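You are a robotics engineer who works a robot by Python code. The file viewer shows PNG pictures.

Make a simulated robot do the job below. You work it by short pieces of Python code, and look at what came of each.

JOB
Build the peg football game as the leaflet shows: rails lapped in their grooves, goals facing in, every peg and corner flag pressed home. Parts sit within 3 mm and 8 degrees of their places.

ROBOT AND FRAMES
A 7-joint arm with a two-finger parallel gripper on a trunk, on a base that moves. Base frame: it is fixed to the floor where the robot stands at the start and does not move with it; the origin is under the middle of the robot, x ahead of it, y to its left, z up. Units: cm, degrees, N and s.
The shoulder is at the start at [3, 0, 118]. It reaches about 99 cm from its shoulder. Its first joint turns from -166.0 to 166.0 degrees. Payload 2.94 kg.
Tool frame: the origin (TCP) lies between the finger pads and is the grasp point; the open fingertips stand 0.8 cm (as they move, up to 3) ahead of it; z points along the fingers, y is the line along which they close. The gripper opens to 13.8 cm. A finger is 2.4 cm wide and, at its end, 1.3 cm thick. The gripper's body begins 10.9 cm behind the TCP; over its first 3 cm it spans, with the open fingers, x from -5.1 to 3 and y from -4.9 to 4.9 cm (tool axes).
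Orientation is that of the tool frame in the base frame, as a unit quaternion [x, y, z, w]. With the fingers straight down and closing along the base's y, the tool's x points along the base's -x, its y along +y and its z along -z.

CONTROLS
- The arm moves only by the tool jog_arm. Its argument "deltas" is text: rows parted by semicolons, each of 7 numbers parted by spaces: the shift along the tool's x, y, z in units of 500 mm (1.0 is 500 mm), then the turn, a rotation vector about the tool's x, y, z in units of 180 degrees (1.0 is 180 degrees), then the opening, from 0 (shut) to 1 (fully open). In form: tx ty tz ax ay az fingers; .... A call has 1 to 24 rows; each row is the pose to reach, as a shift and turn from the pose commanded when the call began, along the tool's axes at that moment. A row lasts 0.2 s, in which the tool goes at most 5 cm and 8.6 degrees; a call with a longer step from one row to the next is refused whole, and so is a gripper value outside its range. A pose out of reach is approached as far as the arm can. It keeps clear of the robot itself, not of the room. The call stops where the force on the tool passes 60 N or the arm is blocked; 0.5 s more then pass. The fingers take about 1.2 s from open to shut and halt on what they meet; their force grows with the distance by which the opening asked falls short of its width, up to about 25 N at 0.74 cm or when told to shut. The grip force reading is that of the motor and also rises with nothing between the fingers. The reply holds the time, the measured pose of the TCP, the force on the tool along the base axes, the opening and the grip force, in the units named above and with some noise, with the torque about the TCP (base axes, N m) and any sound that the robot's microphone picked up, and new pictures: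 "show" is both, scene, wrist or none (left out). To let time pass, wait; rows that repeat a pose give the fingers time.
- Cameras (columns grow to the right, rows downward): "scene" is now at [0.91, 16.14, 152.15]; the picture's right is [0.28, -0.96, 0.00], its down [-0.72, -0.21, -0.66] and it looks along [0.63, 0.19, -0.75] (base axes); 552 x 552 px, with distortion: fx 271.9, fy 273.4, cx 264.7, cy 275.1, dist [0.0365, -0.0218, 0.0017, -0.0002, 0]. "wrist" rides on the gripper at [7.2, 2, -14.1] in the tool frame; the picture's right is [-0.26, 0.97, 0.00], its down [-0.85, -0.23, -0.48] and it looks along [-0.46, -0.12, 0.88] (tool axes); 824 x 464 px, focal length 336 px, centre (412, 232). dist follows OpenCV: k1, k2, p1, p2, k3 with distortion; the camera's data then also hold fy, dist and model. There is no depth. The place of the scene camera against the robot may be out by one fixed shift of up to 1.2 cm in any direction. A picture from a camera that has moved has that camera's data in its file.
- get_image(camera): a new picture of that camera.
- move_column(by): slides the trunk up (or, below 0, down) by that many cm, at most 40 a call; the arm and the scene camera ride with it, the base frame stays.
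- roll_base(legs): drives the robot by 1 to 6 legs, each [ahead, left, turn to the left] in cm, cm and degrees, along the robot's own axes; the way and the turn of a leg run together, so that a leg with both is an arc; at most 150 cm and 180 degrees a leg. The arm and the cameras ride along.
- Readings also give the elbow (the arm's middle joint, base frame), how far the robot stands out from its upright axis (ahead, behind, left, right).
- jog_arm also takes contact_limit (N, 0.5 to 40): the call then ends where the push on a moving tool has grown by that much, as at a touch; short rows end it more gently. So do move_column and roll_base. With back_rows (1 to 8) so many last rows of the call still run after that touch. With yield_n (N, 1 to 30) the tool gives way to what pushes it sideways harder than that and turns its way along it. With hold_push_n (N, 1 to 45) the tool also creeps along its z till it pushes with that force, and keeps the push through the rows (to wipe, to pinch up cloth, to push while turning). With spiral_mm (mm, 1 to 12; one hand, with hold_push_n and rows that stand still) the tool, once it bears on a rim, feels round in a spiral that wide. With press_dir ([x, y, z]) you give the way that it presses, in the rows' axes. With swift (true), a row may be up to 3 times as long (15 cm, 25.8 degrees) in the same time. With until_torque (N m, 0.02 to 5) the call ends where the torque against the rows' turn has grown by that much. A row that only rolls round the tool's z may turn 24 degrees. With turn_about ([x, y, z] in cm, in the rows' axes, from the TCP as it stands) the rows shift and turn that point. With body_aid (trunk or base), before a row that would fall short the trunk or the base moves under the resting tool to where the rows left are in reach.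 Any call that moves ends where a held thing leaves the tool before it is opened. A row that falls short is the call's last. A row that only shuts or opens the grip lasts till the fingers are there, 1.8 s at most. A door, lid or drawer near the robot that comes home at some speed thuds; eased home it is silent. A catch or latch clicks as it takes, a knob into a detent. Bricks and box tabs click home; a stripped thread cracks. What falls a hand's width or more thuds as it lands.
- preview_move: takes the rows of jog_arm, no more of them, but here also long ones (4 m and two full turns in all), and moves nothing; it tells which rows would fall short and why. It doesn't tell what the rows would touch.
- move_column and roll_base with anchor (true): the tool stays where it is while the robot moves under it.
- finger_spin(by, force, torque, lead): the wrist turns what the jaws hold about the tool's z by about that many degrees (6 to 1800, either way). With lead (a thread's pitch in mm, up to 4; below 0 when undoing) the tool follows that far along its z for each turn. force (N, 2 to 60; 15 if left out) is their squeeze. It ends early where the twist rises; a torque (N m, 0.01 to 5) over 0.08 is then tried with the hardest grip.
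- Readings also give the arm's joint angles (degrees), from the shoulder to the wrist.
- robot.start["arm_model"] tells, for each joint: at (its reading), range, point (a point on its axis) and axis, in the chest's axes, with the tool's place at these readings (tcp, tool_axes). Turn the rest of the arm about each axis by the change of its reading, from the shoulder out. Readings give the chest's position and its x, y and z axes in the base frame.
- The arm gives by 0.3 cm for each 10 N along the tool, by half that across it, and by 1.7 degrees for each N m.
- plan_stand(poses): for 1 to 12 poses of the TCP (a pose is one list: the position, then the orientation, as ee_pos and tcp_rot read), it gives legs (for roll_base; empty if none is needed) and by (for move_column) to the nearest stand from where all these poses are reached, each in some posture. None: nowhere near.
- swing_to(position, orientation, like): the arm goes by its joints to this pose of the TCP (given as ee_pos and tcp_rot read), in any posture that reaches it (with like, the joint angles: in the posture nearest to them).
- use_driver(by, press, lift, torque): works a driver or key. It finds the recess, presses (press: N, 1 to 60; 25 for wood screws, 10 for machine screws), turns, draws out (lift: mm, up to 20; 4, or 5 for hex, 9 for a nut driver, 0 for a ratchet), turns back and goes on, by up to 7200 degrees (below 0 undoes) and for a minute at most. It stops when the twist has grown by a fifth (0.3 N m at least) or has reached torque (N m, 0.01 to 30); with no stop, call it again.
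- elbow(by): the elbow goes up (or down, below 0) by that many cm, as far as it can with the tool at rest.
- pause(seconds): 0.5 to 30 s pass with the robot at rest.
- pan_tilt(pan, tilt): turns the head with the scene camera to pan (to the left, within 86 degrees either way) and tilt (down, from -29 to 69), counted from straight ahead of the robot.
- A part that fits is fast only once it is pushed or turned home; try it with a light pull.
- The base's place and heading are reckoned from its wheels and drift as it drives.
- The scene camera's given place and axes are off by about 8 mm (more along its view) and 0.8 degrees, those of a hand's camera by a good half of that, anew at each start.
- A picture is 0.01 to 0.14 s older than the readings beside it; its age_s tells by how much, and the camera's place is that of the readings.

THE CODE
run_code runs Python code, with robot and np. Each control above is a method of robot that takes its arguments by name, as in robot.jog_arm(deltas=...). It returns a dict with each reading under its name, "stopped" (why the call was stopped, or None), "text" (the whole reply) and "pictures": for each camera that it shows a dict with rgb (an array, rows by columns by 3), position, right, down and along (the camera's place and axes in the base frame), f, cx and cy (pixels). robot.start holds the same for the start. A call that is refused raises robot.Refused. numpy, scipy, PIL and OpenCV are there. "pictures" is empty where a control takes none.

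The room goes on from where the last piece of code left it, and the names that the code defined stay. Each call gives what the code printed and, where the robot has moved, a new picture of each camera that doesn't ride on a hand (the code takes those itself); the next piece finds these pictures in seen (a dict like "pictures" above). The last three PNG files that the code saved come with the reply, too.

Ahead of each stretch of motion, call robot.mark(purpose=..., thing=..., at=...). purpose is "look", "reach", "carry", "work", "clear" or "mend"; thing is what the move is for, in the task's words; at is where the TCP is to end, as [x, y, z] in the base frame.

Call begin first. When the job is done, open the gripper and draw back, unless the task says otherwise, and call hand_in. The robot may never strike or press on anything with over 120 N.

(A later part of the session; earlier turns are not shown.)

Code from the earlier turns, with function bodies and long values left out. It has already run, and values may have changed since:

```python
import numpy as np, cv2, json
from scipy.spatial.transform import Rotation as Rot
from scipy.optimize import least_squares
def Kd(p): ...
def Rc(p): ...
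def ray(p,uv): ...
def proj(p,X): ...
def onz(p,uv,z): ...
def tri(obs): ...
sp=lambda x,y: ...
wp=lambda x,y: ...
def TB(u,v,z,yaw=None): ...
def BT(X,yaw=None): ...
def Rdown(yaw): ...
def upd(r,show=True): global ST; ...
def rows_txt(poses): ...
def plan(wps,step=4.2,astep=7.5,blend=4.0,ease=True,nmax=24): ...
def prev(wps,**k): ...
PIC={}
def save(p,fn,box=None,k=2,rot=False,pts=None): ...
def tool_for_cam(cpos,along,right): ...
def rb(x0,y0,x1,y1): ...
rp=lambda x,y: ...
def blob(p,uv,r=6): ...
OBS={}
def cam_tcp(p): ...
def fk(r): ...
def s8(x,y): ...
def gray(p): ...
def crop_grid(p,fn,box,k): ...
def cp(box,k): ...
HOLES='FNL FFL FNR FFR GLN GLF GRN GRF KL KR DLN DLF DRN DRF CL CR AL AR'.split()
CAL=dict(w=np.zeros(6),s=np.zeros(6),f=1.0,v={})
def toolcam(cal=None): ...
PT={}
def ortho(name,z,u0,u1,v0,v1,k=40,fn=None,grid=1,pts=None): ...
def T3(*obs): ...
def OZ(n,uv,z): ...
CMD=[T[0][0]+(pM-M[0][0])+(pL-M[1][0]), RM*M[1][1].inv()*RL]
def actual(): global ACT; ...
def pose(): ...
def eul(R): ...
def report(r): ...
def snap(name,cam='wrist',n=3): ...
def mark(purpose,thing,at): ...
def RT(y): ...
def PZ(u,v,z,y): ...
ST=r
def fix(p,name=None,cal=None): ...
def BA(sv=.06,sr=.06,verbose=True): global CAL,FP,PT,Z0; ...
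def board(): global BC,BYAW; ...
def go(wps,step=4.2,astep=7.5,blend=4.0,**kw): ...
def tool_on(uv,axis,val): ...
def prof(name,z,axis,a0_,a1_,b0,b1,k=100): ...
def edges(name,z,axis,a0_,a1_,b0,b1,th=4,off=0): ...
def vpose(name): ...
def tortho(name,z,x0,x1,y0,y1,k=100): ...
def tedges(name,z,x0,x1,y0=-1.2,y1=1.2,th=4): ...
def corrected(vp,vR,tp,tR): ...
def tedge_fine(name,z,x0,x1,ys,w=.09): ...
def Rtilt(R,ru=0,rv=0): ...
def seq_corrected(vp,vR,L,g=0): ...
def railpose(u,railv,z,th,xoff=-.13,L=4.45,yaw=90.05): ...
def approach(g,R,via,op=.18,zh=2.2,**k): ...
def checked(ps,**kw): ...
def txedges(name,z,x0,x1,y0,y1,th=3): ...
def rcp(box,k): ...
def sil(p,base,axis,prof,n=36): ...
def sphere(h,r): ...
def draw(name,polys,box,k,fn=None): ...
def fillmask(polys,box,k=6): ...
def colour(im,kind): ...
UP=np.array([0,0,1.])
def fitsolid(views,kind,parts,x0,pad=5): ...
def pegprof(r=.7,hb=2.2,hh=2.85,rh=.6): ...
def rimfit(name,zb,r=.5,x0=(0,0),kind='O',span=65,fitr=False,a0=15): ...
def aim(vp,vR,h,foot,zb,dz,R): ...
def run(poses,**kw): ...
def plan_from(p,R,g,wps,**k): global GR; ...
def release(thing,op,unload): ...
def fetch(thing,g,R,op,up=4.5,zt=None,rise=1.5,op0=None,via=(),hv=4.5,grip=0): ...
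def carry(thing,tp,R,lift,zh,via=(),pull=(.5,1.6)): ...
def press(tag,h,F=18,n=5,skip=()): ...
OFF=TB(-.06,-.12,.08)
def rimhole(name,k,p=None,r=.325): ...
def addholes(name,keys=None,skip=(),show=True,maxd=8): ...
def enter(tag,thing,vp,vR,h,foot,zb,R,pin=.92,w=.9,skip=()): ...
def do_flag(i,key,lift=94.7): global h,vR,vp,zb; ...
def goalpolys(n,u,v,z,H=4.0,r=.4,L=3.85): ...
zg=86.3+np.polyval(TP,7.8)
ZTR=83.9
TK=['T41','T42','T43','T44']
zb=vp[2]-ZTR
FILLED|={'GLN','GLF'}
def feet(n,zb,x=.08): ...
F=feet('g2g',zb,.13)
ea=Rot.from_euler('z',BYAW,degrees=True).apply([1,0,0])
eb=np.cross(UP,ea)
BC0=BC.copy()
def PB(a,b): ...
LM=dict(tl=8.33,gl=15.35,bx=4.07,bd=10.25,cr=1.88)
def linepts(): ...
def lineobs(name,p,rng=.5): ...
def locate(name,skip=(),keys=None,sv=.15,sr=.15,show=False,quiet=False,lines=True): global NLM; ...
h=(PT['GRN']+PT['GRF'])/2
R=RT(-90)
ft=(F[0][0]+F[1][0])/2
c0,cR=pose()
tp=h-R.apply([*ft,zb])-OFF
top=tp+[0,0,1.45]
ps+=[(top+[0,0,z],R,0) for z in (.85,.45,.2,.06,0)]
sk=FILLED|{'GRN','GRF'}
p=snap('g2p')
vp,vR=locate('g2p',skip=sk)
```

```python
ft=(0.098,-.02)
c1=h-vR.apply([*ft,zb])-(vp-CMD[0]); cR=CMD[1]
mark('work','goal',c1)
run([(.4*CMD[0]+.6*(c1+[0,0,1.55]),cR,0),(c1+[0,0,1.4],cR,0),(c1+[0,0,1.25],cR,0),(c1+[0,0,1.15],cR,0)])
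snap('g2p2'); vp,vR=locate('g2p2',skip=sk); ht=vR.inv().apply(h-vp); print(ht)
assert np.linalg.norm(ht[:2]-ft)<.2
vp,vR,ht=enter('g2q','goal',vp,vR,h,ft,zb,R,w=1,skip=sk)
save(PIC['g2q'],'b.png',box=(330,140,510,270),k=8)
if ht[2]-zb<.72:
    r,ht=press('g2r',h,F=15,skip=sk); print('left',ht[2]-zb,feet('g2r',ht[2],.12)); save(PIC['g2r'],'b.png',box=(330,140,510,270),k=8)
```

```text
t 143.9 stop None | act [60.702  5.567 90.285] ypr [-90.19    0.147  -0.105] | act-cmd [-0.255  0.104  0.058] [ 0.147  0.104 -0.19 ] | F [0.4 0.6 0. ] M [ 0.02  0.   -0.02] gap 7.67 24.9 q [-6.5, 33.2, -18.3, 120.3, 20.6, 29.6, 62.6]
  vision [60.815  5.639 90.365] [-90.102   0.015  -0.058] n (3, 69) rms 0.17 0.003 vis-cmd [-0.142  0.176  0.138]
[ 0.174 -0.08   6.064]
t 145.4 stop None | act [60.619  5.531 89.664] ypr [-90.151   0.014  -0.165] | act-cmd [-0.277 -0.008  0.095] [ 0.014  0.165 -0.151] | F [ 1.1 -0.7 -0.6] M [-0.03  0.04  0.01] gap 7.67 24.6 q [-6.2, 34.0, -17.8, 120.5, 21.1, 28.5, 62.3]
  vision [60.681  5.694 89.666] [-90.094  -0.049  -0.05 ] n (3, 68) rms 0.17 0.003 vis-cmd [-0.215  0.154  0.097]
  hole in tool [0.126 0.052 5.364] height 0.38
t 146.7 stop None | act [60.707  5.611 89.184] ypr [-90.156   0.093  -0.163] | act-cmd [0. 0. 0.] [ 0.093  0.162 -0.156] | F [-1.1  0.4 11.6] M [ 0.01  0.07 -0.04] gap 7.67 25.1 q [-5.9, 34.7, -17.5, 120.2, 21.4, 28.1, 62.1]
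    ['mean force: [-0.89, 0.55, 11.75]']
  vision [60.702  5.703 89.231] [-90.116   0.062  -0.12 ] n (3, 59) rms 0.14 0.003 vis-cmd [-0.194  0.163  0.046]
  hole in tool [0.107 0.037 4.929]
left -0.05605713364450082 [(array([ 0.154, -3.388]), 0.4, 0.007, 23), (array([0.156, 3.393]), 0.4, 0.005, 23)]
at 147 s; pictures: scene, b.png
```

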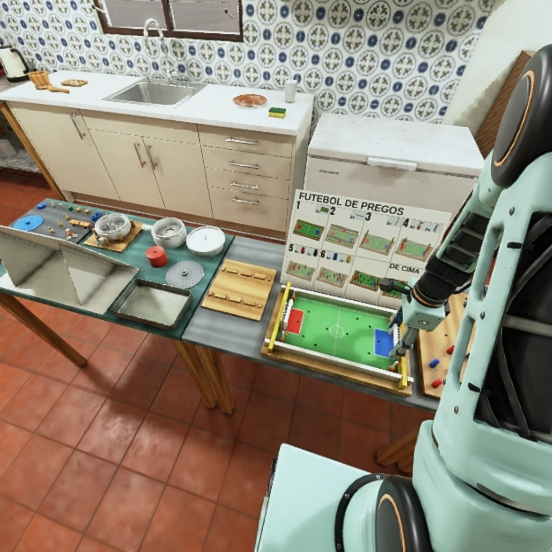

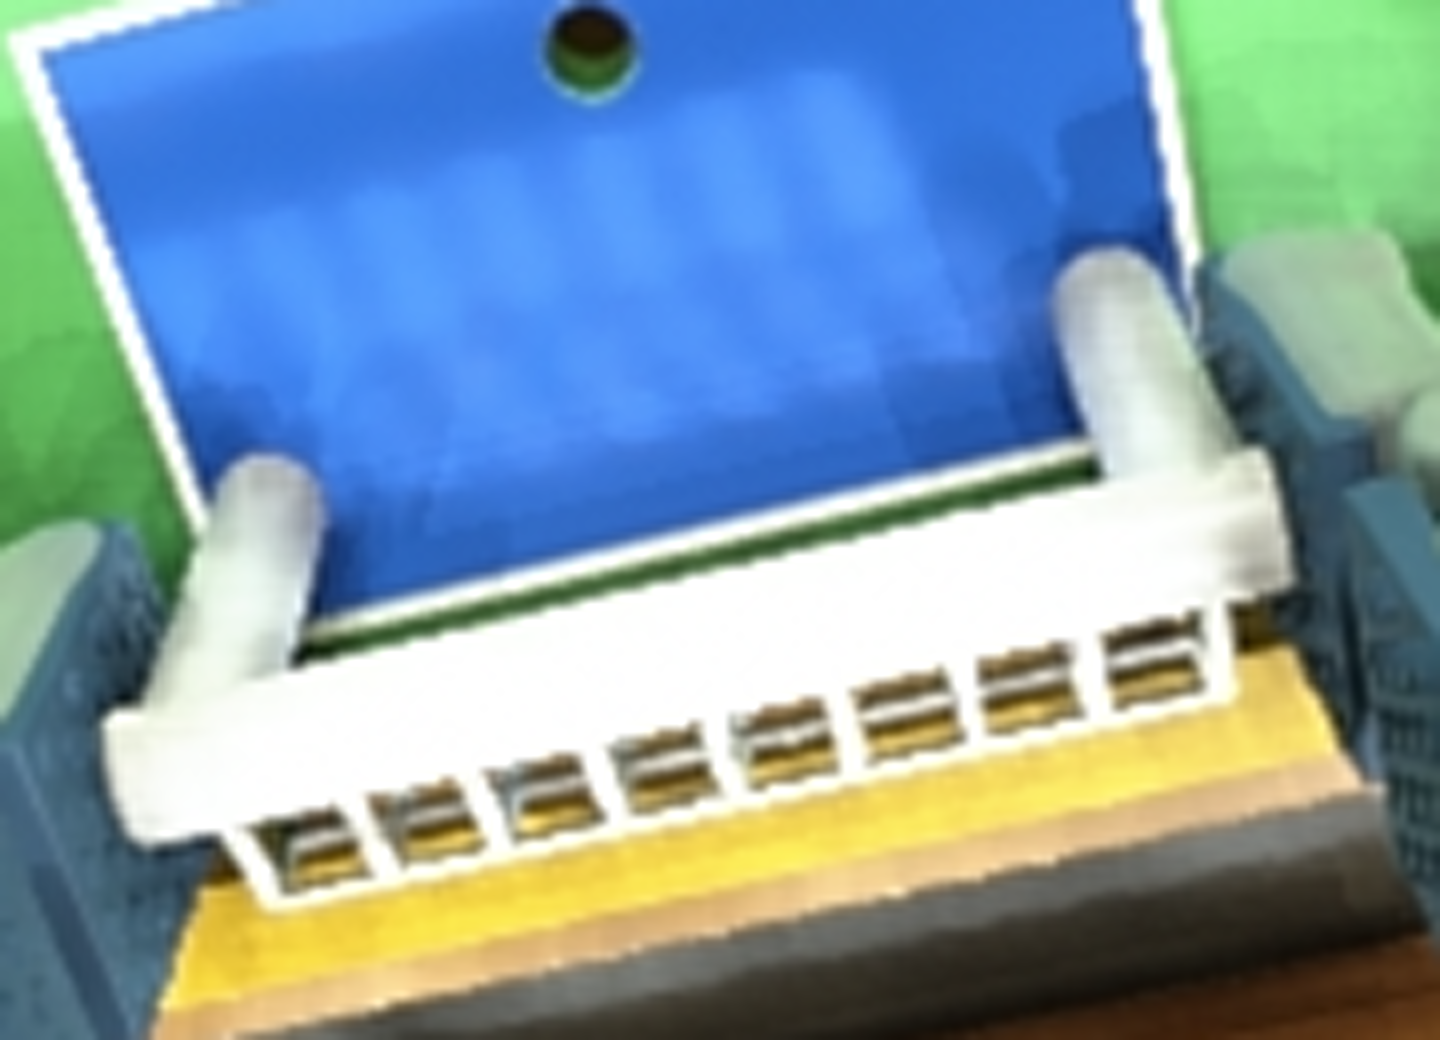

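```python
FILLED|={'GRN','GRF'}; OFF=TB(-.19,.16,.1)
PG={k:TB(52.72+5.205*(int(k[1])-1),-4.58-4.8*(int(k[2])-1),ZTR) for k in 'R11 B12 K13 R14 B21 Y22 R23 B24 R32 B33'.split()}
for k,vs in dict(R11=['r4r','f1h','g2p'],B12=['r4r','f1h','g2p'],B21=['r4r','f1h','g2p','g2g'],R32=['r4r','f1h','g2g','g1g'],B33=['r4r','g2g','r4p'],R14=['r4p'],B24=['r4p','r4r']).items():
    x0=BT(PG[k]); print(k,x0,fitsolid(vs,k[0],lambda x:(TB(x[0],x[1],ZTR),UP,pegprof(.66,2.05,2.67,.59)),x0[:2]))
R=RT(-90)
release('goal',8.5/13.8,.6)
fetch('red peg',PG['R11']+[0,0,3.15],R,.175,up=5.5,hv=5.5)
p=snap('p1g'); save(p,'a.png'); save(p,'b.png',box=(350,120,470,270),k=8)
```

```text
R11 [52.72 -4.58 83.9 ] (array([52.725, -4.561]), np.float64(0.13725210931450477))
B12 [52.72 -9.38 83.9 ] (array([52.718, -9.399]), np.float64(0.09578566667434853))
B21 [57.925 -4.58  83.9  ] (array([57.93 , -4.568]), np.float64(0.07942828093463444))
R32 [63.13 -9.38 83.9 ] (array([63.149, -9.401]), np.float64(0.12151026606355575))
B33 [ 63.13 -14.18  83.9 ] (array([ 63.139, -14.186]), np.float64(0.06349518809173857))
R14 [ 52.72 -18.98  83.9 ] (array([ 52.733, -18.851]), np.float64(0.10297970652792034))
B24 [ 57.925 -18.98   83.9  ] (array([ 57.942, -19.042]), np.float64(0.07328948921735667))
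t 147.4 stop None | act [60.635  5.592 89.332] ypr [-90.161   0.102  -0.137] | act-cmd [-0.261  0.053 -0.452] [ 0.102  0.137 -0.161] | F [-0.3  0.3 -0.5] M [-0.01 -0.01  0.  ] gap 8.48 0.0 q [-6.0, 34.4, -17.6, 120.4, 21.3, 28.2, 62.1]
t 150.8 stop None | act [52.878 -4.705 86.861] ypr [-90.069   0.017  -0.095] | act-cmd [-0.032  0.035 -0.089] [ 0.017  0.095 -0.069] | F [ 1.4  0.3 -0.6] M [0.01 0.01 0.  ] gap 1.42 25.3 q [13.8, 34.3, -15.0, 128.4, 24.9, 20.1, 40.0]
at 151 s; pictures: scene, a.png, b.png
```

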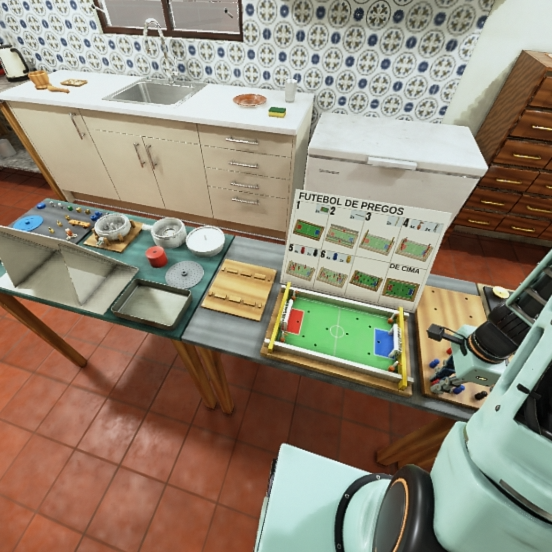

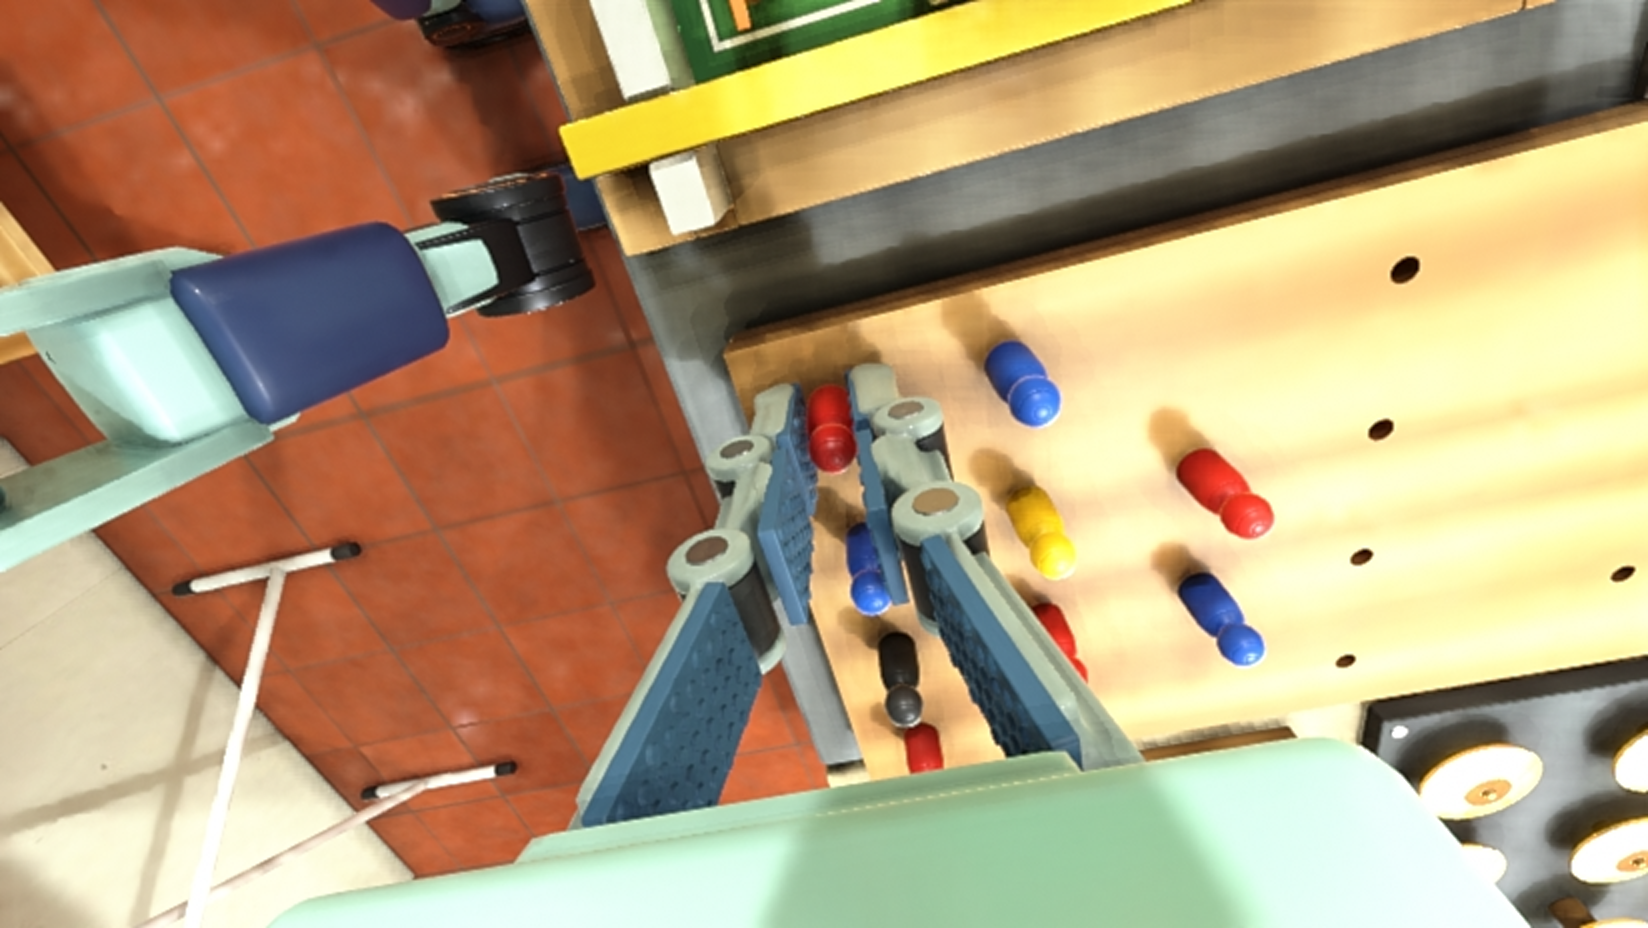

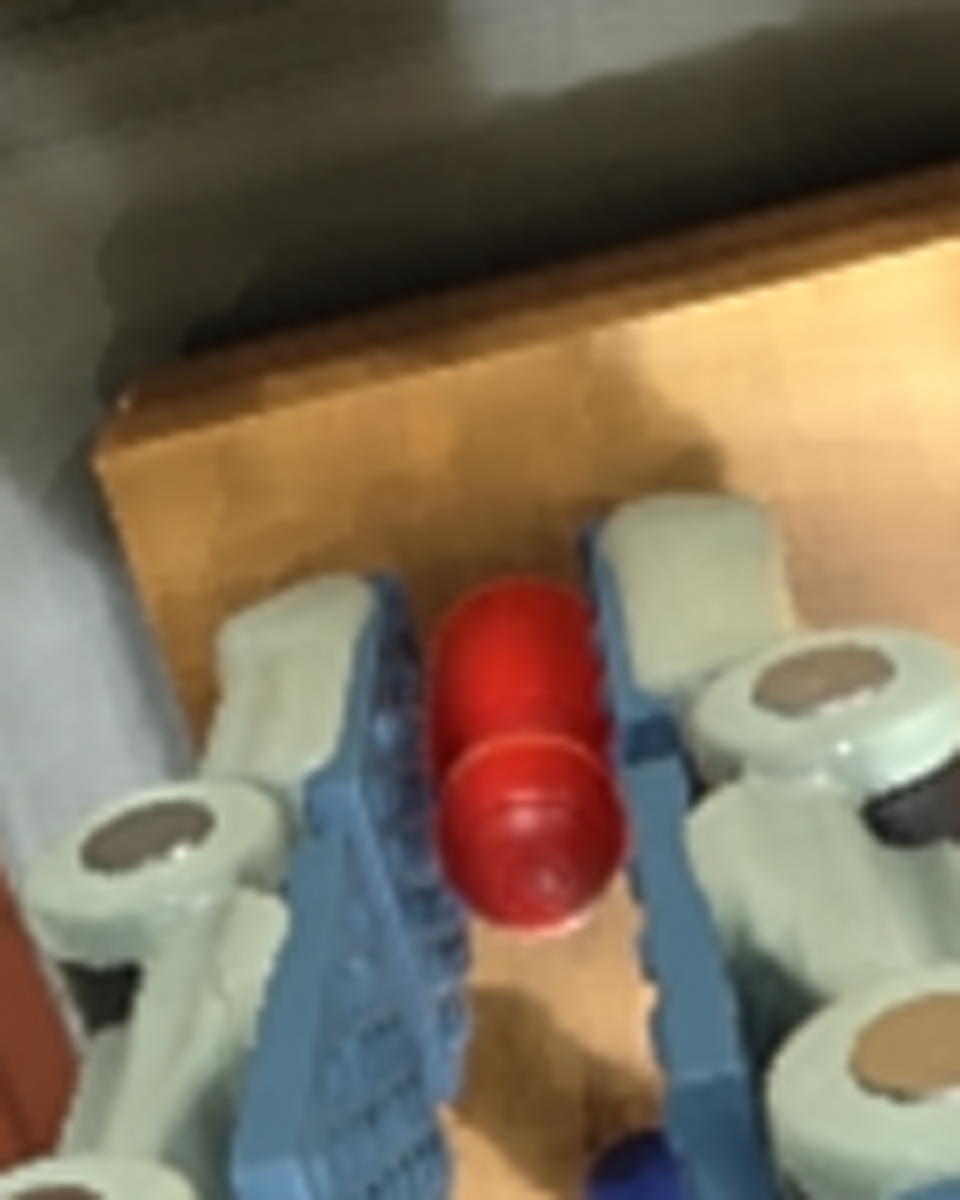

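```python
for k in PG: PT['T'+k[1:]]=PG[k].copy()
vp,vR=locate('p1g',keys=TK,lines=False,show=True); pt=vR.inv().apply(PG['R11']-vp); zb=pt[2]; print('peg in tool',pt)
print(rimfit('p1g',zb,r=.58,x0=pt[:2],span=45,a0=10,fitr=True),rimfit('p1g',zb,r=.58,x0=pt[:2],span=45,a0=10),rimfit('p1g',zb-2.67,r=.65,x0=pt[:2],span=45,a0=195))
```

```text
p1g {'T41': ([0.6, 0.3], 0.347), 'T42': ([0.4, -0.2], 0.339), 'T43': ([0.2, -0.7], 0.328), 'T44': ([0.0, -1.1], 0.318)}
  vision [52.764 -4.635 86.973] [-90.027  -0.134  -0.113] n (4, 0) rms 0.05 None vis-cmd [-0.146  0.105  0.023]
peg in tool [ 0.062 -0.038  3.073]
(array([-0.064, -0.019]), 0.798, 0.014, 19) (array([ 0.173, -0.012]), 0.58, 0.008, 19) (array([ 0.027, -0.034]), 0.65, 0.007, 19)
at 151 s; pictures: none, as the robot has not moved
```

```python
def pegfit(n,zb,x0):
    f=rimfit(n,zb,r=.69,x0=x0,span=42,a0=8); hd=rimfit(n,zb-2.67,r=.65,x0=np.array(x0)-[.035,0],span=42,a0=195)
    print('  foot',f,'head',hd[0]+[.035,0],hd[2]); return f
def place_peg(t,thing,key,pt):
    global vp,vR,h,zb,ft
    R=RT(-90); h=PT[key]; zb=pt[2]; sk=FILLED|{key}
    ft=pegfit(t+'g',zb,pt[:2]); assert np.linalg.norm(ft[0]-pt[:2])<.25 and ft[2]<.03
    carry(thing,h-R.apply([*ft[0],zb]),R,94.3,1.3)
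    p=snap(t+'p'); vp,vR=locate(t+'p',skip=sk); save(p,'a.png'); f0=ft; ft=pegfit(t+'p',zb,f0[0]); ht=vR.inv().apply(h-vp); print('  hole',ht)
    if ft[2]>.025 or np.linalg.norm(ft[0]-f0[0])>.12: print('  foot fit doubtful, keeping the one from the tray'); ft=f0
    assert np.linalg.norm(ht[:2]-ft[0])<.35 and NLM[1]>20
    vp,vR,ht=enter(t+'q',thing,vp,vR,h,ft[0],zb,R,skip=sk)
    assert ht[2]-zb<.72 or (ht[2]-zb<.85 and np.linalg.norm(ht[:2]-ft[0])<.07),'not in'
    r,ht=press(t+'r',h,skip=sk); print('  left',round(ht[2]-zb,2)); save(PIC[t+'r'],'b.png',box=(350,140,470,260),k=5); assert 'snap' in r['text'],'no snap'; FILLED.add(key)
place_peg('p1','red peg','DLN',pt)
```

```text
foot (array([ 0.051, -0.025]), 0.69, 0.01, 17) head [ 0.061 -0.036] 0.008
t 154.7 stop None | act [56.593 28.621 88.588] ypr [-89.992  -0.033  -0.112] | act-cmd [-0.164  0.112  0.014] [-0.033  0.112  0.008] | F [-0.4  0.3 -0.3] M [ 0.01  0.01 -0.03] gap 1.42 24.6 q [-38.1, 34.3, -15.8, 122.7, 20.9, 25.7, 95.7]
  vision [56.641 28.716 88.664] [-90.11   -0.149  -0.116] n (3, 84) rms 0.16 0.003 vis-cmd [-0.116  0.208  0.089]
  foot (array([0.059, 0.031]), 0.69, 0.011, 17) head [0.04  0.018] 0.012
  hole [ 0.015 -0.091  4.362]
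t 156.7 stop stopped in row 6: the force on the tool changed by as much as was asked; the commanded pose now lies on the row's line, as far along as the tool got | act [56.484 28.589 87.785] ypr [-90.033   0.162   0.139] | act-cmd [-0.156  0.123  0.   ] [ 0.162 -0.139 -0.033] | F [ 1.5  0.1 -1.4] M [ 0.02 -0.   -0.01] gap 1.42 24.4 q [-37.5, 35.1, -15.1, 123.0, 21.5, 24.2, 95.0]
    ["stopped in row 6: the force on the tool changed by as much as was asked; the commanded pose now lies on the row's line, as far along as the tool got"]
  vision [56.542 28.661 87.867] [-90.043  -0.038   0.148] n (3, 95) rms 0.17 0.002 vis-cmd [-0.098  0.195  0.082]
  hole in tool [ 0.061 -0.01   3.565] height 0.49
t 157.9 stop None | act [56.46  28.566 87.108] ypr [-90.114   0.243   0.339] | act-cmd [0. 0. 0.] [ 0.242 -0.339 -0.114] | F [ 0.2 -0.4 14.1] M [0.   0.01 0.  ] gap 1.42 25.1 q [-36.9, 36.1, -14.4, 123.0, 22.1, 23.0, 94.5]
    ['mean force: [0.6, 0.53, 9.58]', 'heard: snap']
  vision [56.526 28.658 87.247] [-90.083   0.08    0.408] n (3, 87) rms 0.18 0.003 vis-cmd [-0.114  0.192  0.139]
  hole in tool [ 0.058 -0.006  2.945]
  left -0.13
at 158 s; pictures: scene, a.png, b.png
```

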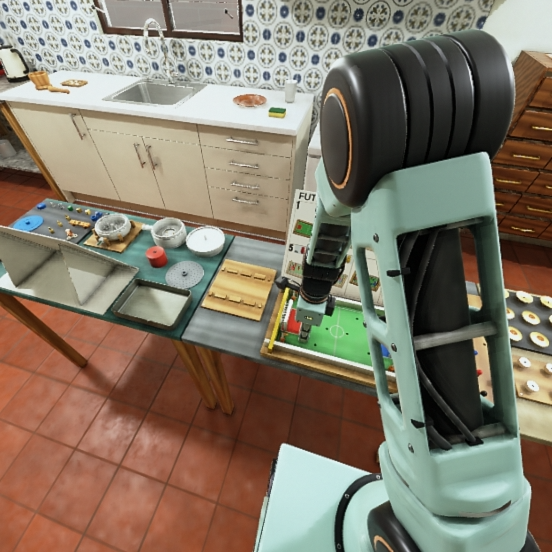

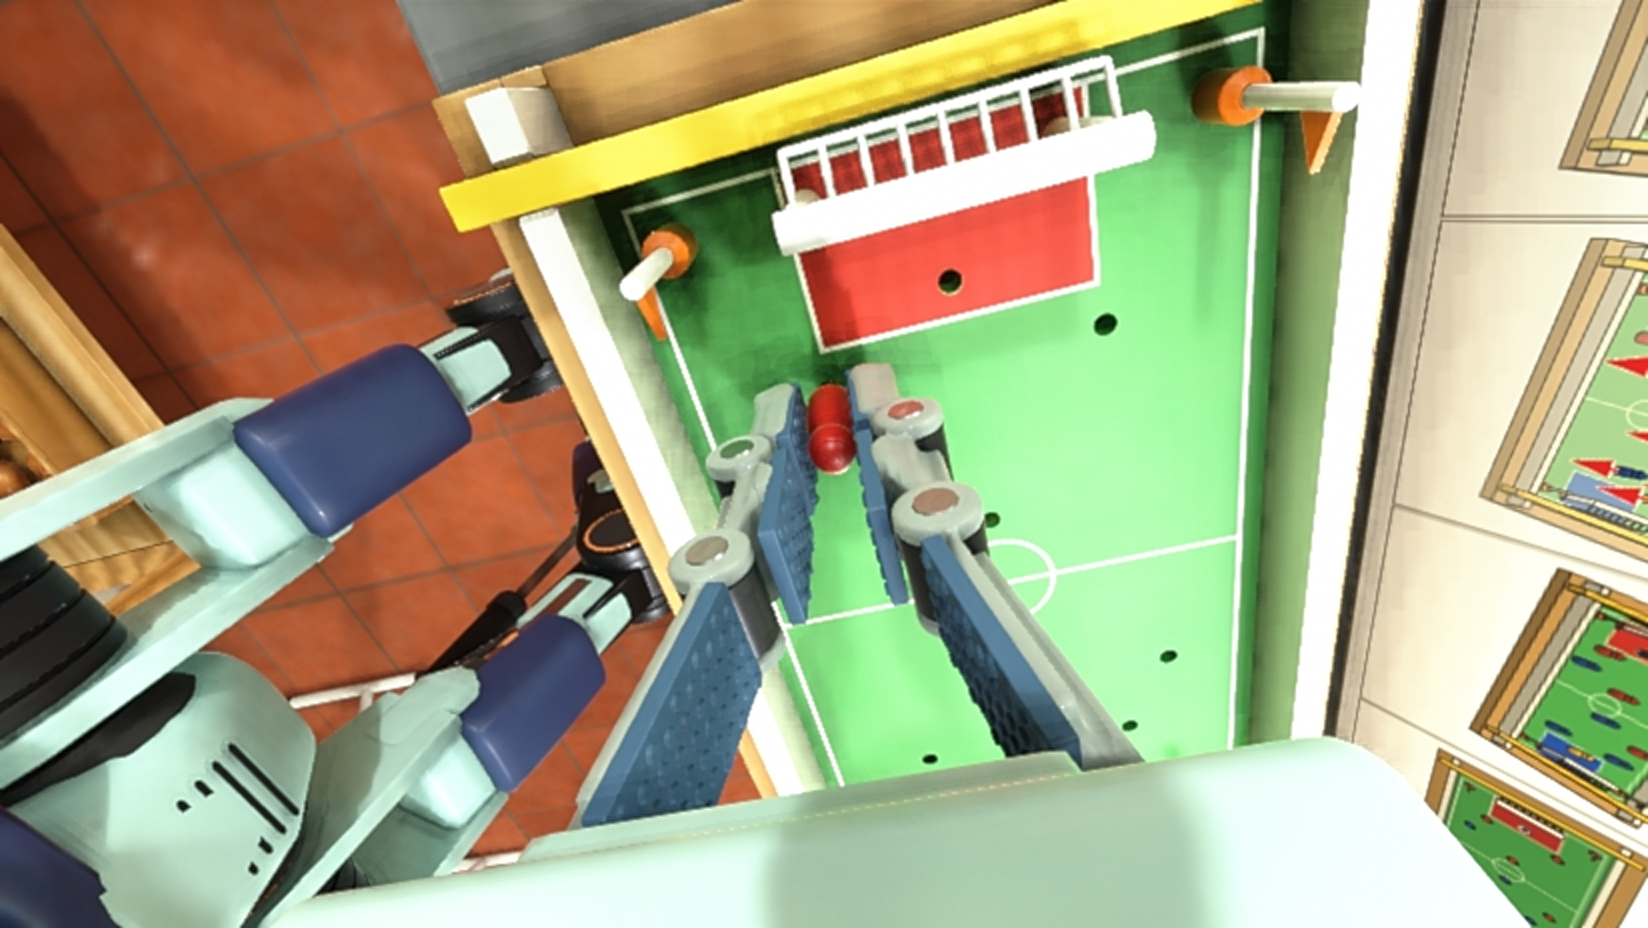

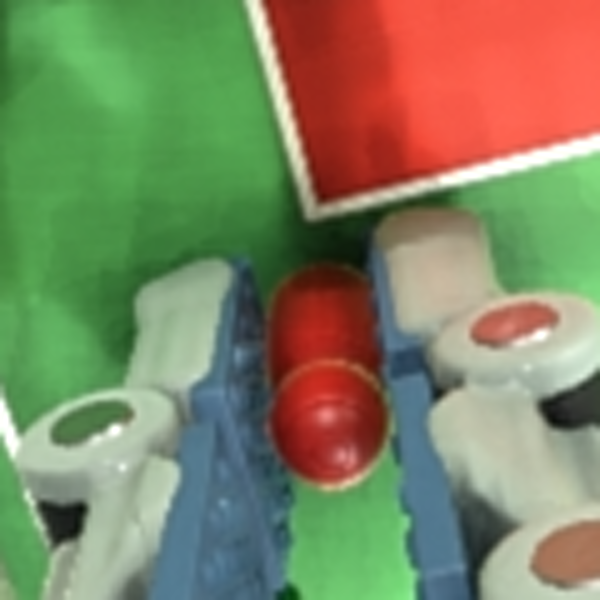

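```python
OFF=TB(-.14,.16,.08)
def enter(tag,thing,vp,vR,h,foot,zb,R,pin=.92,w=.9,skip=()):
    off=w*(vp-CMD[0])+(1-w)*OFF; off[2]=(vp-CMD[0])[2]
    c1=h-vR.apply([foot[0],foot[1],zb])-off; cR=CMD[1]
    mark('work',thing,c1); z0=CMD[0][2]-c1[2]
    run([(c1+[0,0,z],cR,0) for z in (z0-.08,(z0+pin)/2,pin-.08,pin-.27,pin-.4)],contact_limit=7)
    CMD[0][:2]=c1[:2]
    snap(tag); vp,vR=locate(tag,skip=skip); ht=vR.inv().apply(h-vp); print('  hole in tool',ht,'height',round(ht[2]-zb,2))
    return vp,vR,ht
def do_peg(src,key,thing):
    global vp,vR
    t='p'+src
    release(LAST[0],.155,.75); LAST[0]=thing
    fetch(thing,PG[src]+[0,0,3.3],RT(-90),.175,up=6.8,hv=5.5)
    p=snap(t+'g'); save(p,'c.png',box=(350,140,470,260),k=5); assert 1.25<ST['finger_gap']<1.55,'grip'
    vp,vR=locate(t+'g',keys=TK,lines=False); pt=vR.inv().apply(PG[src]-vp); print('  peg in tool',pt)
    TK.append('T'+src[1:])
    place_peg(t,thing,key,pt)
LAST=['red peg']; TK.append('T11')
do_peg('R23','DLF','red peg')
do_peg('R14','CL','red peg')
```

```text
t 158.7 stop None | act [56.494 28.382 87.297] ypr [-90.045   0.022  -0.264] | act-cmd [-0.146 -0.084 -0.561] [ 0.022  0.264 -0.045] | F [ 0.   0.5 -0.1] M [ 0.01 -0.01  0.01] gap 2.18 0.1 q [-37.0, 35.6, -14.7, 123.1, 21.8, 23.8, 94.5]
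t 163.2 stop None | act [ 57.842 -14.26   87.434] ypr [-89.827  -0.086   0.199] | act-cmd [-0.223  0.08   0.314] [-0.085 -0.199  0.173] | F [ 2.7 -0.5  0.3] M [ 0.01 -0.08  0.01] gap 1.41 24.8 q [20.2, 41.7, -18.2, 110.4, 23.6, 31.3, 35.1]
  vision [ 57.775 -14.261  87.429] [-89.753  -0.194   0.194] n (4, 0) rms 0.04 None vis-cmd [-0.29   0.079  0.309]
  peg in tool [0.093 0.139 3.529]
  foot (array([0.094, 0.03 ]), 0.69, 0.008, 17) head [ 0.069 -0.161] 0.009
t 167.6 stop None | act [64.748 28.399 89.104] ypr [-89.877  -0.069   0.134] | act-cmd [-0.297 -0.075  0.054] [-0.068 -0.134  0.123] | F [ 0.4 -0.2 -0.6] M [-0.02  0.   -0.01] gap 1.41 25.5 q [-34.7, 40.8, -18.2, 107.6, 20.8, 34.8, 92.9]
  vision [64.849 28.489 89.188] [-89.839  -0.258   0.106] n (5, 91) rms 0.17 0.003 vis-cmd [-0.196  0.015  0.138]
  foot (array([0.084, 0.082]), 0.69, 0.012, 17) head [ 0.077 -0.114] 0.01
  hole [0.261 0.078 4.886]
t 168.9 stop None | act [64.923 28.588 88.377] ypr [-89.863  -0.152   0.074] | act-cmd [-0.115 -0.042  0.164] [-0.152 -0.074  0.137] | F [-0.9 -1.6  3.1] M [-0.08  0.04 -0.04] gap 1.41 25.0 q [-34.8, 41.9, -18.0, 107.1, 21.0, 34.3, 93.1]
  vision [64.884 28.691 88.479] [-89.864  -0.321   0.066] n (4, 90) rms 0.21 0.003 vis-cmd [-0.154  0.061  0.266]
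  hole in tool [0.06  0.047 4.178] height 0.65
t 170.2 stop None | act [64.815 28.606 87.58 ] ypr [-89.882  -0.066   0.237] | act-cmd [0. 0. 0.] [-0.066 -0.237  0.118] | F [-0.9 -1.9 12.8] M [-0.03  0.02  0.02] gap 1.41 25.1 q [-34.3, 42.9, -17.5, 106.8, 21.5, 33.4, 92.6]
    ['mean force: [-0.63, -2.13, 8.88]', 'heard: snap']
  vision [64.907 28.698 87.757] [-89.884  -0.302   0.215] n (4, 92) rms 0.23 0.003 vis-cmd [-0.131  0.067  0.177]
  hole in tool [0.049 0.016 3.456]
  left -0.07
t 170.8 stop None | act [64.761 28.826 87.796] ypr [-89.86   -0.174   0.169] | act-cmd [-0.277  0.196 -0.534] [-0.174 -0.169  0.14 ] | F [-0.   0.2 -0.3] M [-0.   -0.02 -0.01] gap 2.2 0.1 q [-34.6, 42.6, -17.6, 107.0, 21.4, 33.5, 92.8]
t 175.7 stop None | act [ 52.691 -19.112  87.437] ypr [-90.139   0.049   0.203] | act-cmd [-0.169  0.028  0.317] [ 0.049 -0.203 -0.139] | F [2.7 0.  0.3] M [ 0.01 -0.08  0.01] gap 1.38 25.4 q [28.5, 41.0, -18.7, 112.3, 24.9, 30.5, 25.2]
  vision [ 52.601 -18.974  87.411] [-90.101   0.02    0.194] n (3, 0) rms 0.05 None vis-cmd [-0.259  0.166  0.291]
  peg in tool [-0.007  0.108  3.511]
  foot (array([-0.007,  0.01 ]), 0.69, 0.005, 17) head [-0.033 -0.134] 0.025
t 180.0 stop None | act [60.524 22.722 89.203] ypr [-90.181   0.064  -0.023] | act-cmd [-0.34   0.154  0.17 ] [ 0.064  0.023 -0.181] | F [ 0.4 -0.3 -0.3] M [-0.01  0.    0.  ] gap 1.38 24.9 q [-29.7, 35.3, -17.7, 119.2, 21.8, 28.4, 85.6]
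  vision [60.637 22.762 89.154] [-90.216  -0.079   0.061] n (4, 130) rms 0.23 0.002 vis-cmd [-0.227  0.195  0.121]
  foot (array([-0.026,  0.066]), 0.69, 0.015, 17) head [-0.053 -0.08 ] 0.008
  hole [-0.035  0.092  4.852]
t 181.4 stop None | act [60.618 22.734 88.429] ypr [-90.237   0.147   0.062] | act-cmd [-0.266  0.173  0.217] [ 0.146 -0.063 -0.237] | F [-0.1  0.3  3. ] M [-0.04 -0.02 -0.02] gap 1.38 24.9 q [-29.1, 36.3, -17.1, 119.1, 22.3, 27.5, 85.0]
  vision [60.684 22.695 88.459] [-90.242  -0.028   0.106] n (4, 125) rms 0.15 0.004 vis-cmd [-0.2    0.134  0.246]
  hole in tool [0.028 0.043 4.157] height 0.65
t 182.7 stop None | act [60.725 22.543 87.584] ypr [-90.21    0.007   0.142] | act-cmd [0. 0. 0.] [ 0.007 -0.142 -0.21 ] | F [-1.5 -0.5 13.1] M [-0.04  0.06  0.01] gap 1.38 25.7 q [-28.5, 37.3, -16.5, 118.9, 22.8, 26.6, 84.6]
    ['mean force: [-0.43, -0.17, 8.84]', 'heard: snap']
  vision [60.71  22.702 87.736] [-90.221  -0.015   0.102] n (5, 123) rms 0.22 0.004 vis-cmd [-0.173  0.141  0.152]
  hole in tool [0.019 0.018 3.434]
  left -0.08
at 183 s; pictures: scene, c.png, a.png, b.png
```

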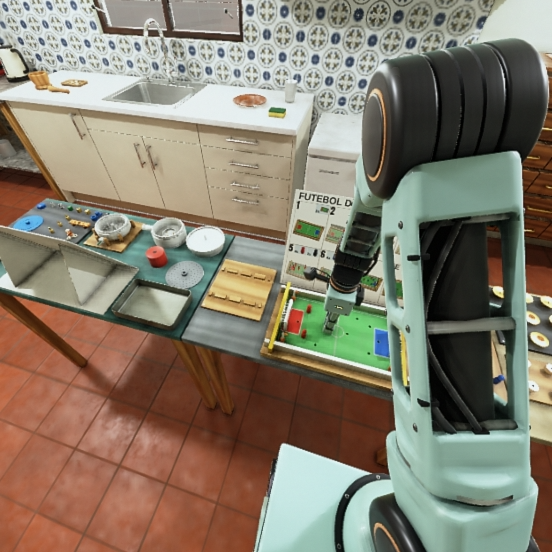

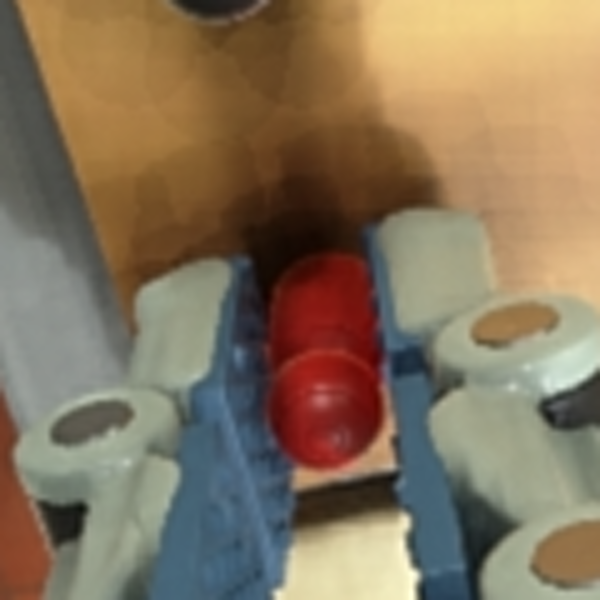

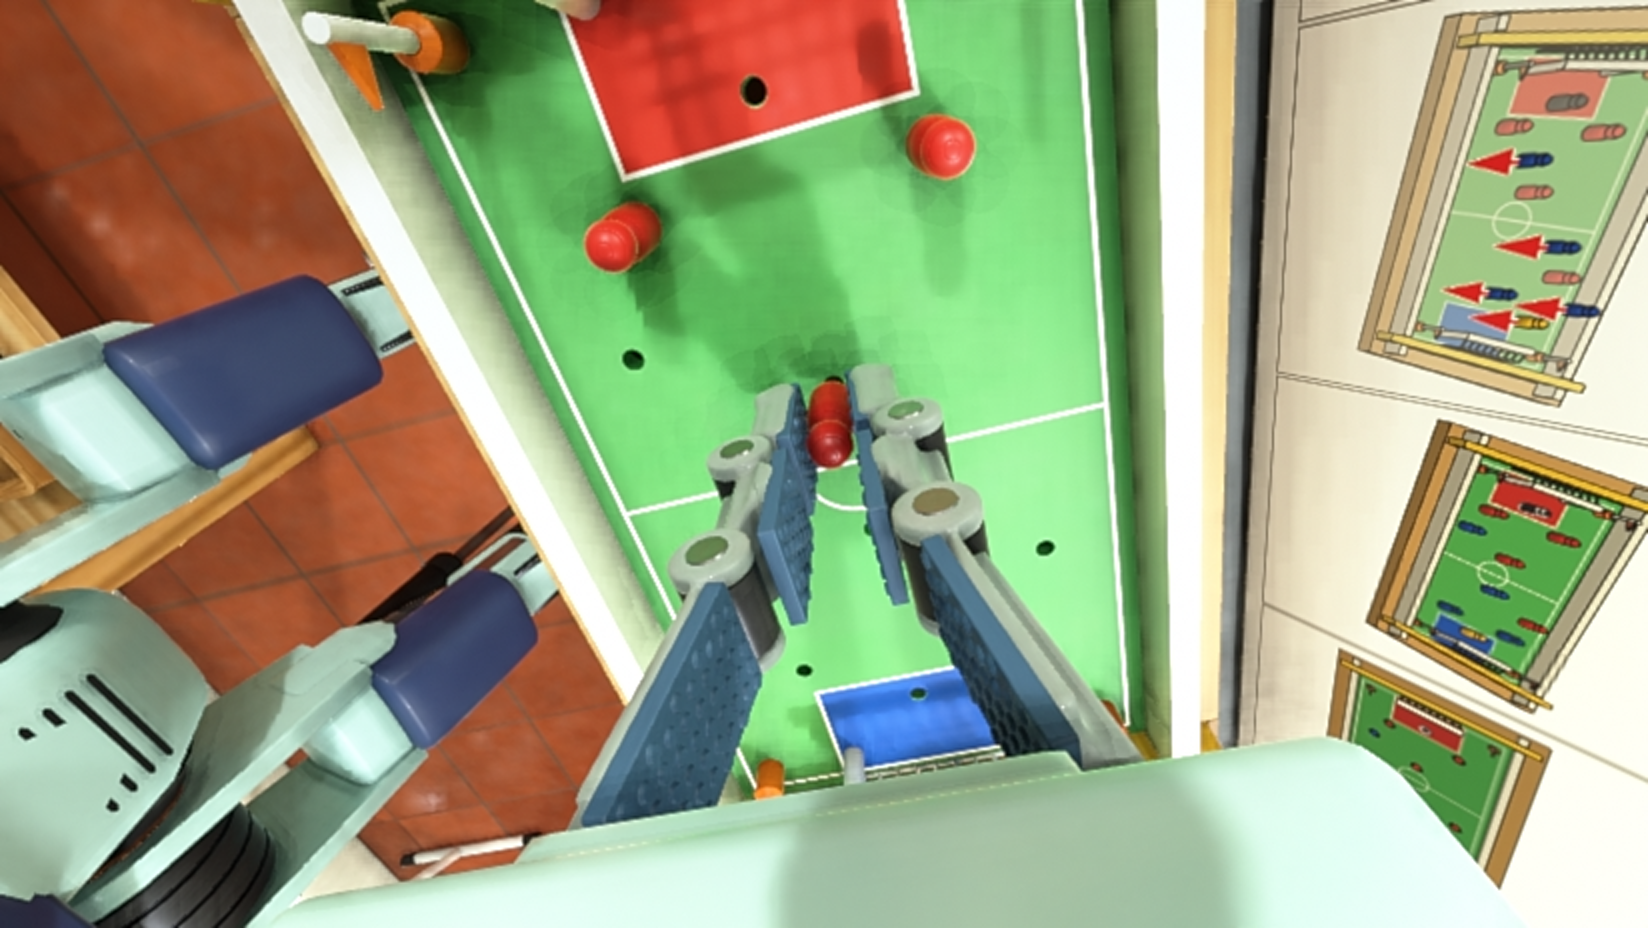

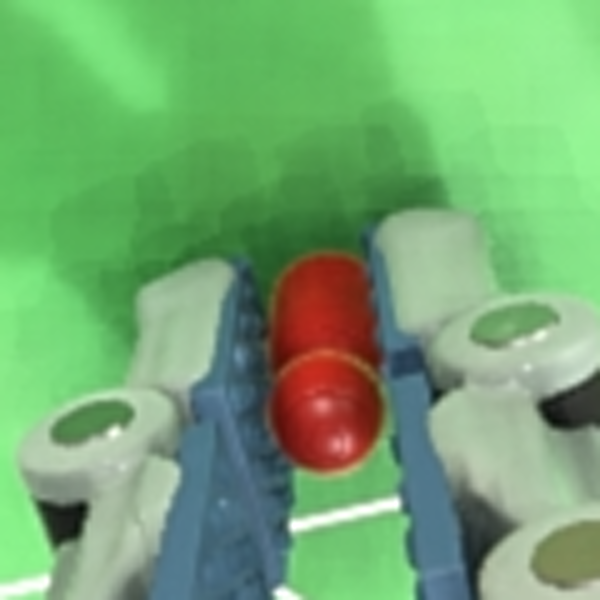

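```python
OFF=TB(-.18,.14,.1)
def do_peg(src,key,thing):
    global vp,vR
    t='p'+src
    release(LAST[0],.155,.75); LAST[0]=thing
    fetch(thing,PG[src]+TB(.07,0,3.15),RT(-90),.175,up=6.8,hv=5.6)
    p=snap(t+'g'); save(p,'c.png',box=(350,140,470,260),k=5); assert 1.25<ST['finger_gap']<1.55,'grip'
    vp,vR=locate(t+'g',keys=TK,lines=False); pt=vR.inv().apply(PG[src]-vp); print('  peg in tool',pt)
    TK.append('T'+src[1:])
    place_peg(t,thing,key,pt)
do_peg('R32','AR','red peg')
do_peg('K13','KL','black peg')
```

```text
t 183.4 stop None | act [60.571 22.702 87.875] ypr [-90.217   0.155   0.15 ] | act-cmd [-0.312  0.141 -0.459] [ 0.154 -0.15  -0.217] | F [-0.2 -0.  -0.7] M [0.03 0.02 0.02] gap 2.14 0.0 q [-28.7, 36.9, -16.6, 119.3, 22.8, 26.5, 84.6]
t 187.6 stop None | act [63.203 -9.285 86.945] ypr [-90.119   0.006   0.133] | act-cmd [-0.177  0.235 -0.005] [ 0.006 -0.133 -0.119] | F [ 0.2  0.1 -0.6] M [-0.03  0.03 -0.01] gap 1.39 25.2 q [11.9, 44.2, -18.4, 105.8, 23.6, 33.5, 44.4]
  vision [63.178 -9.24  87.053] [-89.967  -0.081   0.154] n (4, 0) rms 0.06 None vis-cmd [-0.202  0.28   0.103]
  peg in tool [-0.136 -0.056  3.153]
  foot (array([-0.141, -0.04 ]), 0.69, 0.017, 17) head [-0.155  0.   ] 0.007
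t 191.3 stop None | act [66.509 14.725 88.673] ypr [-90.119   0.206   0.024] | act-cmd [-0.24   0.006  0.018] [ 0.206 -0.024 -0.119] | F [-0.3 -0.3  0. ] M [-0.01  0.04 -0.02] gap 1.39 24.8 q [-18.2, 40.3, -18.6, 109.8, 22.4, 33.3, 74.6]
  vision [66.459 14.818 88.778] [-90.081   0.06    0.1  ] n (3, 123) rms 0.22 0.003 vis-cmd [-0.29   0.099  0.123]
  foot (array([-0.132,  0.028]), 0.69, 0.011, 17) head [-0.181  0.002] 0.006
  hole [-0.104  0.062  4.477]
t 192.6 stop None | act [66.592 14.814 88.256] ypr [-90.051   0.048  -0.06 ] | act-cmd [-0.183  0.07   0.405] [ 0.048  0.06  -0.051] | F [-1.6 -1.5  2.8] M [-0.09  0.04  0.01] gap 1.39 24.8 q [-18.2, 41.3, -18.4, 109.4, 22.6, 32.9, 74.6]
  vision [66.559 14.833 88.155] [-90.105  -0.014   0.1  ] n (3, 124) rms 0.22 0.003 vis-cmd [-0.216  0.088  0.304]
  hole in tool [-0.114 -0.036  3.854] height 0.7
t 193.8 stop None | act [66.623 14.76  87.433] ypr [-90.063   0.024   0.122] | act-cmd [0. 0. 0.] [ 0.024 -0.122 -0.063] | F [-3.3 -1.  13.3] M [-0.13  0.1   0.  ] gap 1.39 24.8 q [-17.8, 42.3, -17.9, 109.2, 23.0, 32.0, 74.3]
    ['mean force: [-1.62, -3.1, 8.16]', 'heard: snap']
  vision [66.562 14.858 87.397] [-90.092  -0.123   0.086] n (3, 123) rms 0.22 0.002 vis-cmd [-0.213  0.113 -0.036]
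  hole in tool [-0.133 -0.038  3.095]
  left -0.06
t 194.6 stop None | act [66.71  14.923 87.569] ypr [-90.163  -0.019   0.098] | act-cmd [-0.065  0.178 -0.614] [-0.019 -0.098 -0.163] | F [-0.   0.2 -0.4] M [ 0.03  0.   -0.01] gap 2.16 0.0 q [-18.0, 41.9, -18.1, 109.4, 22.9, 32.1, 74.5]
t 199.0 stop None | act [ 52.924 -14.312  86.989] ypr [-90.067   0.026  -0.068] | act-cmd [-0.046  0.008  0.039] [ 0.026  0.068 -0.067] | F [0.3 0.4 0. ] M [ 0.02  0.   -0.01] gap 1.41 25.5 q [23.4, 38.8, -18.0, 118.2, 25.4, 26.6, 29.0]
  vision [ 52.81  -14.22   87.038] [-89.933  -0.146  -0.093] n (5, 0) rms 0.04 None vis-cmd [-0.16   0.1    0.088]
  peg in tool [ 0.048 -0.085  3.138]
  foot (array([-0.009, -0.026]), 0.69, 0.006, 6) head [ 0.018 -0.   ] 0.007
t 203.4 stop None | act [60.697 31.086 88.631] ypr [-90.01   -0.061  -0.084] | act-cmd [-0.246  0.099 -0.009] [-0.061  0.084 -0.01 ] | F [ 0.3  0.2 -0.5] M [-0.    0.02 -0.01] gap 1.41 24.5 q [-39.7, 38.7, -17.7, 113.0, 21.2, 31.5, 97.1]
  vision [60.752 31.197 88.771] [-90.011  -0.216  -0.049] n (1, 79) rms 0.4 0.002 vis-cmd [-0.192  0.21   0.131]
  foot (array([-0.02 , -0.034]), 0.69, 0.008, 17) head [ 0.059 -0.036] 0.012
  hole [-0.062 -0.011  4.47 ]
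t 204.7 stop None | act [60.833 31.131 88.036] ypr [-89.964  -0.056   0.019] | act-cmd [-0.132  0.183  0.208] [-0.056 -0.019  0.036] | F [-1.2 -0.6  2.6] M [0.02 0.   0.01] gap 1.41 25.1 q [-39.3, 39.7, -17.2, 112.9, 21.7, 30.6, 96.6]
  vision [60.791 31.176 88.006] [-89.969  -0.226  -0.074] n (1, 73) rms 0.23 0.003 vis-cmd [-0.174  0.229  0.177]
  hole in tool [-0.044 -0.049  3.704] height 0.57
t 206.0 stop None | act [60.687 31.143 87.323] ypr [-89.933  -0.024  -0.008] | act-cmd [0. 0. 0.] [-0.024  0.008  0.067] | F [-3.8 -1.4 15.3] M [-0.04  0.11 -0.06] gap 1.41 24.5 q [-38.8, 40.7, -16.7, 112.6, 22.1, 29.9, 96.3]
    ['mean force: [-1.8, -1.48, 9.34]', 'heard: snap']
  vision [60.78  31.152 87.336] [-89.996  -0.168  -0.054] n (1, 82) rms 0.24 0.002 vis-cmd [-0.184  0.205  0.013]
  hole in tool [-0.025 -0.04   3.034]
  left -0.1
at 206 s; pictures: scene, c.png, a.png, b.png
```

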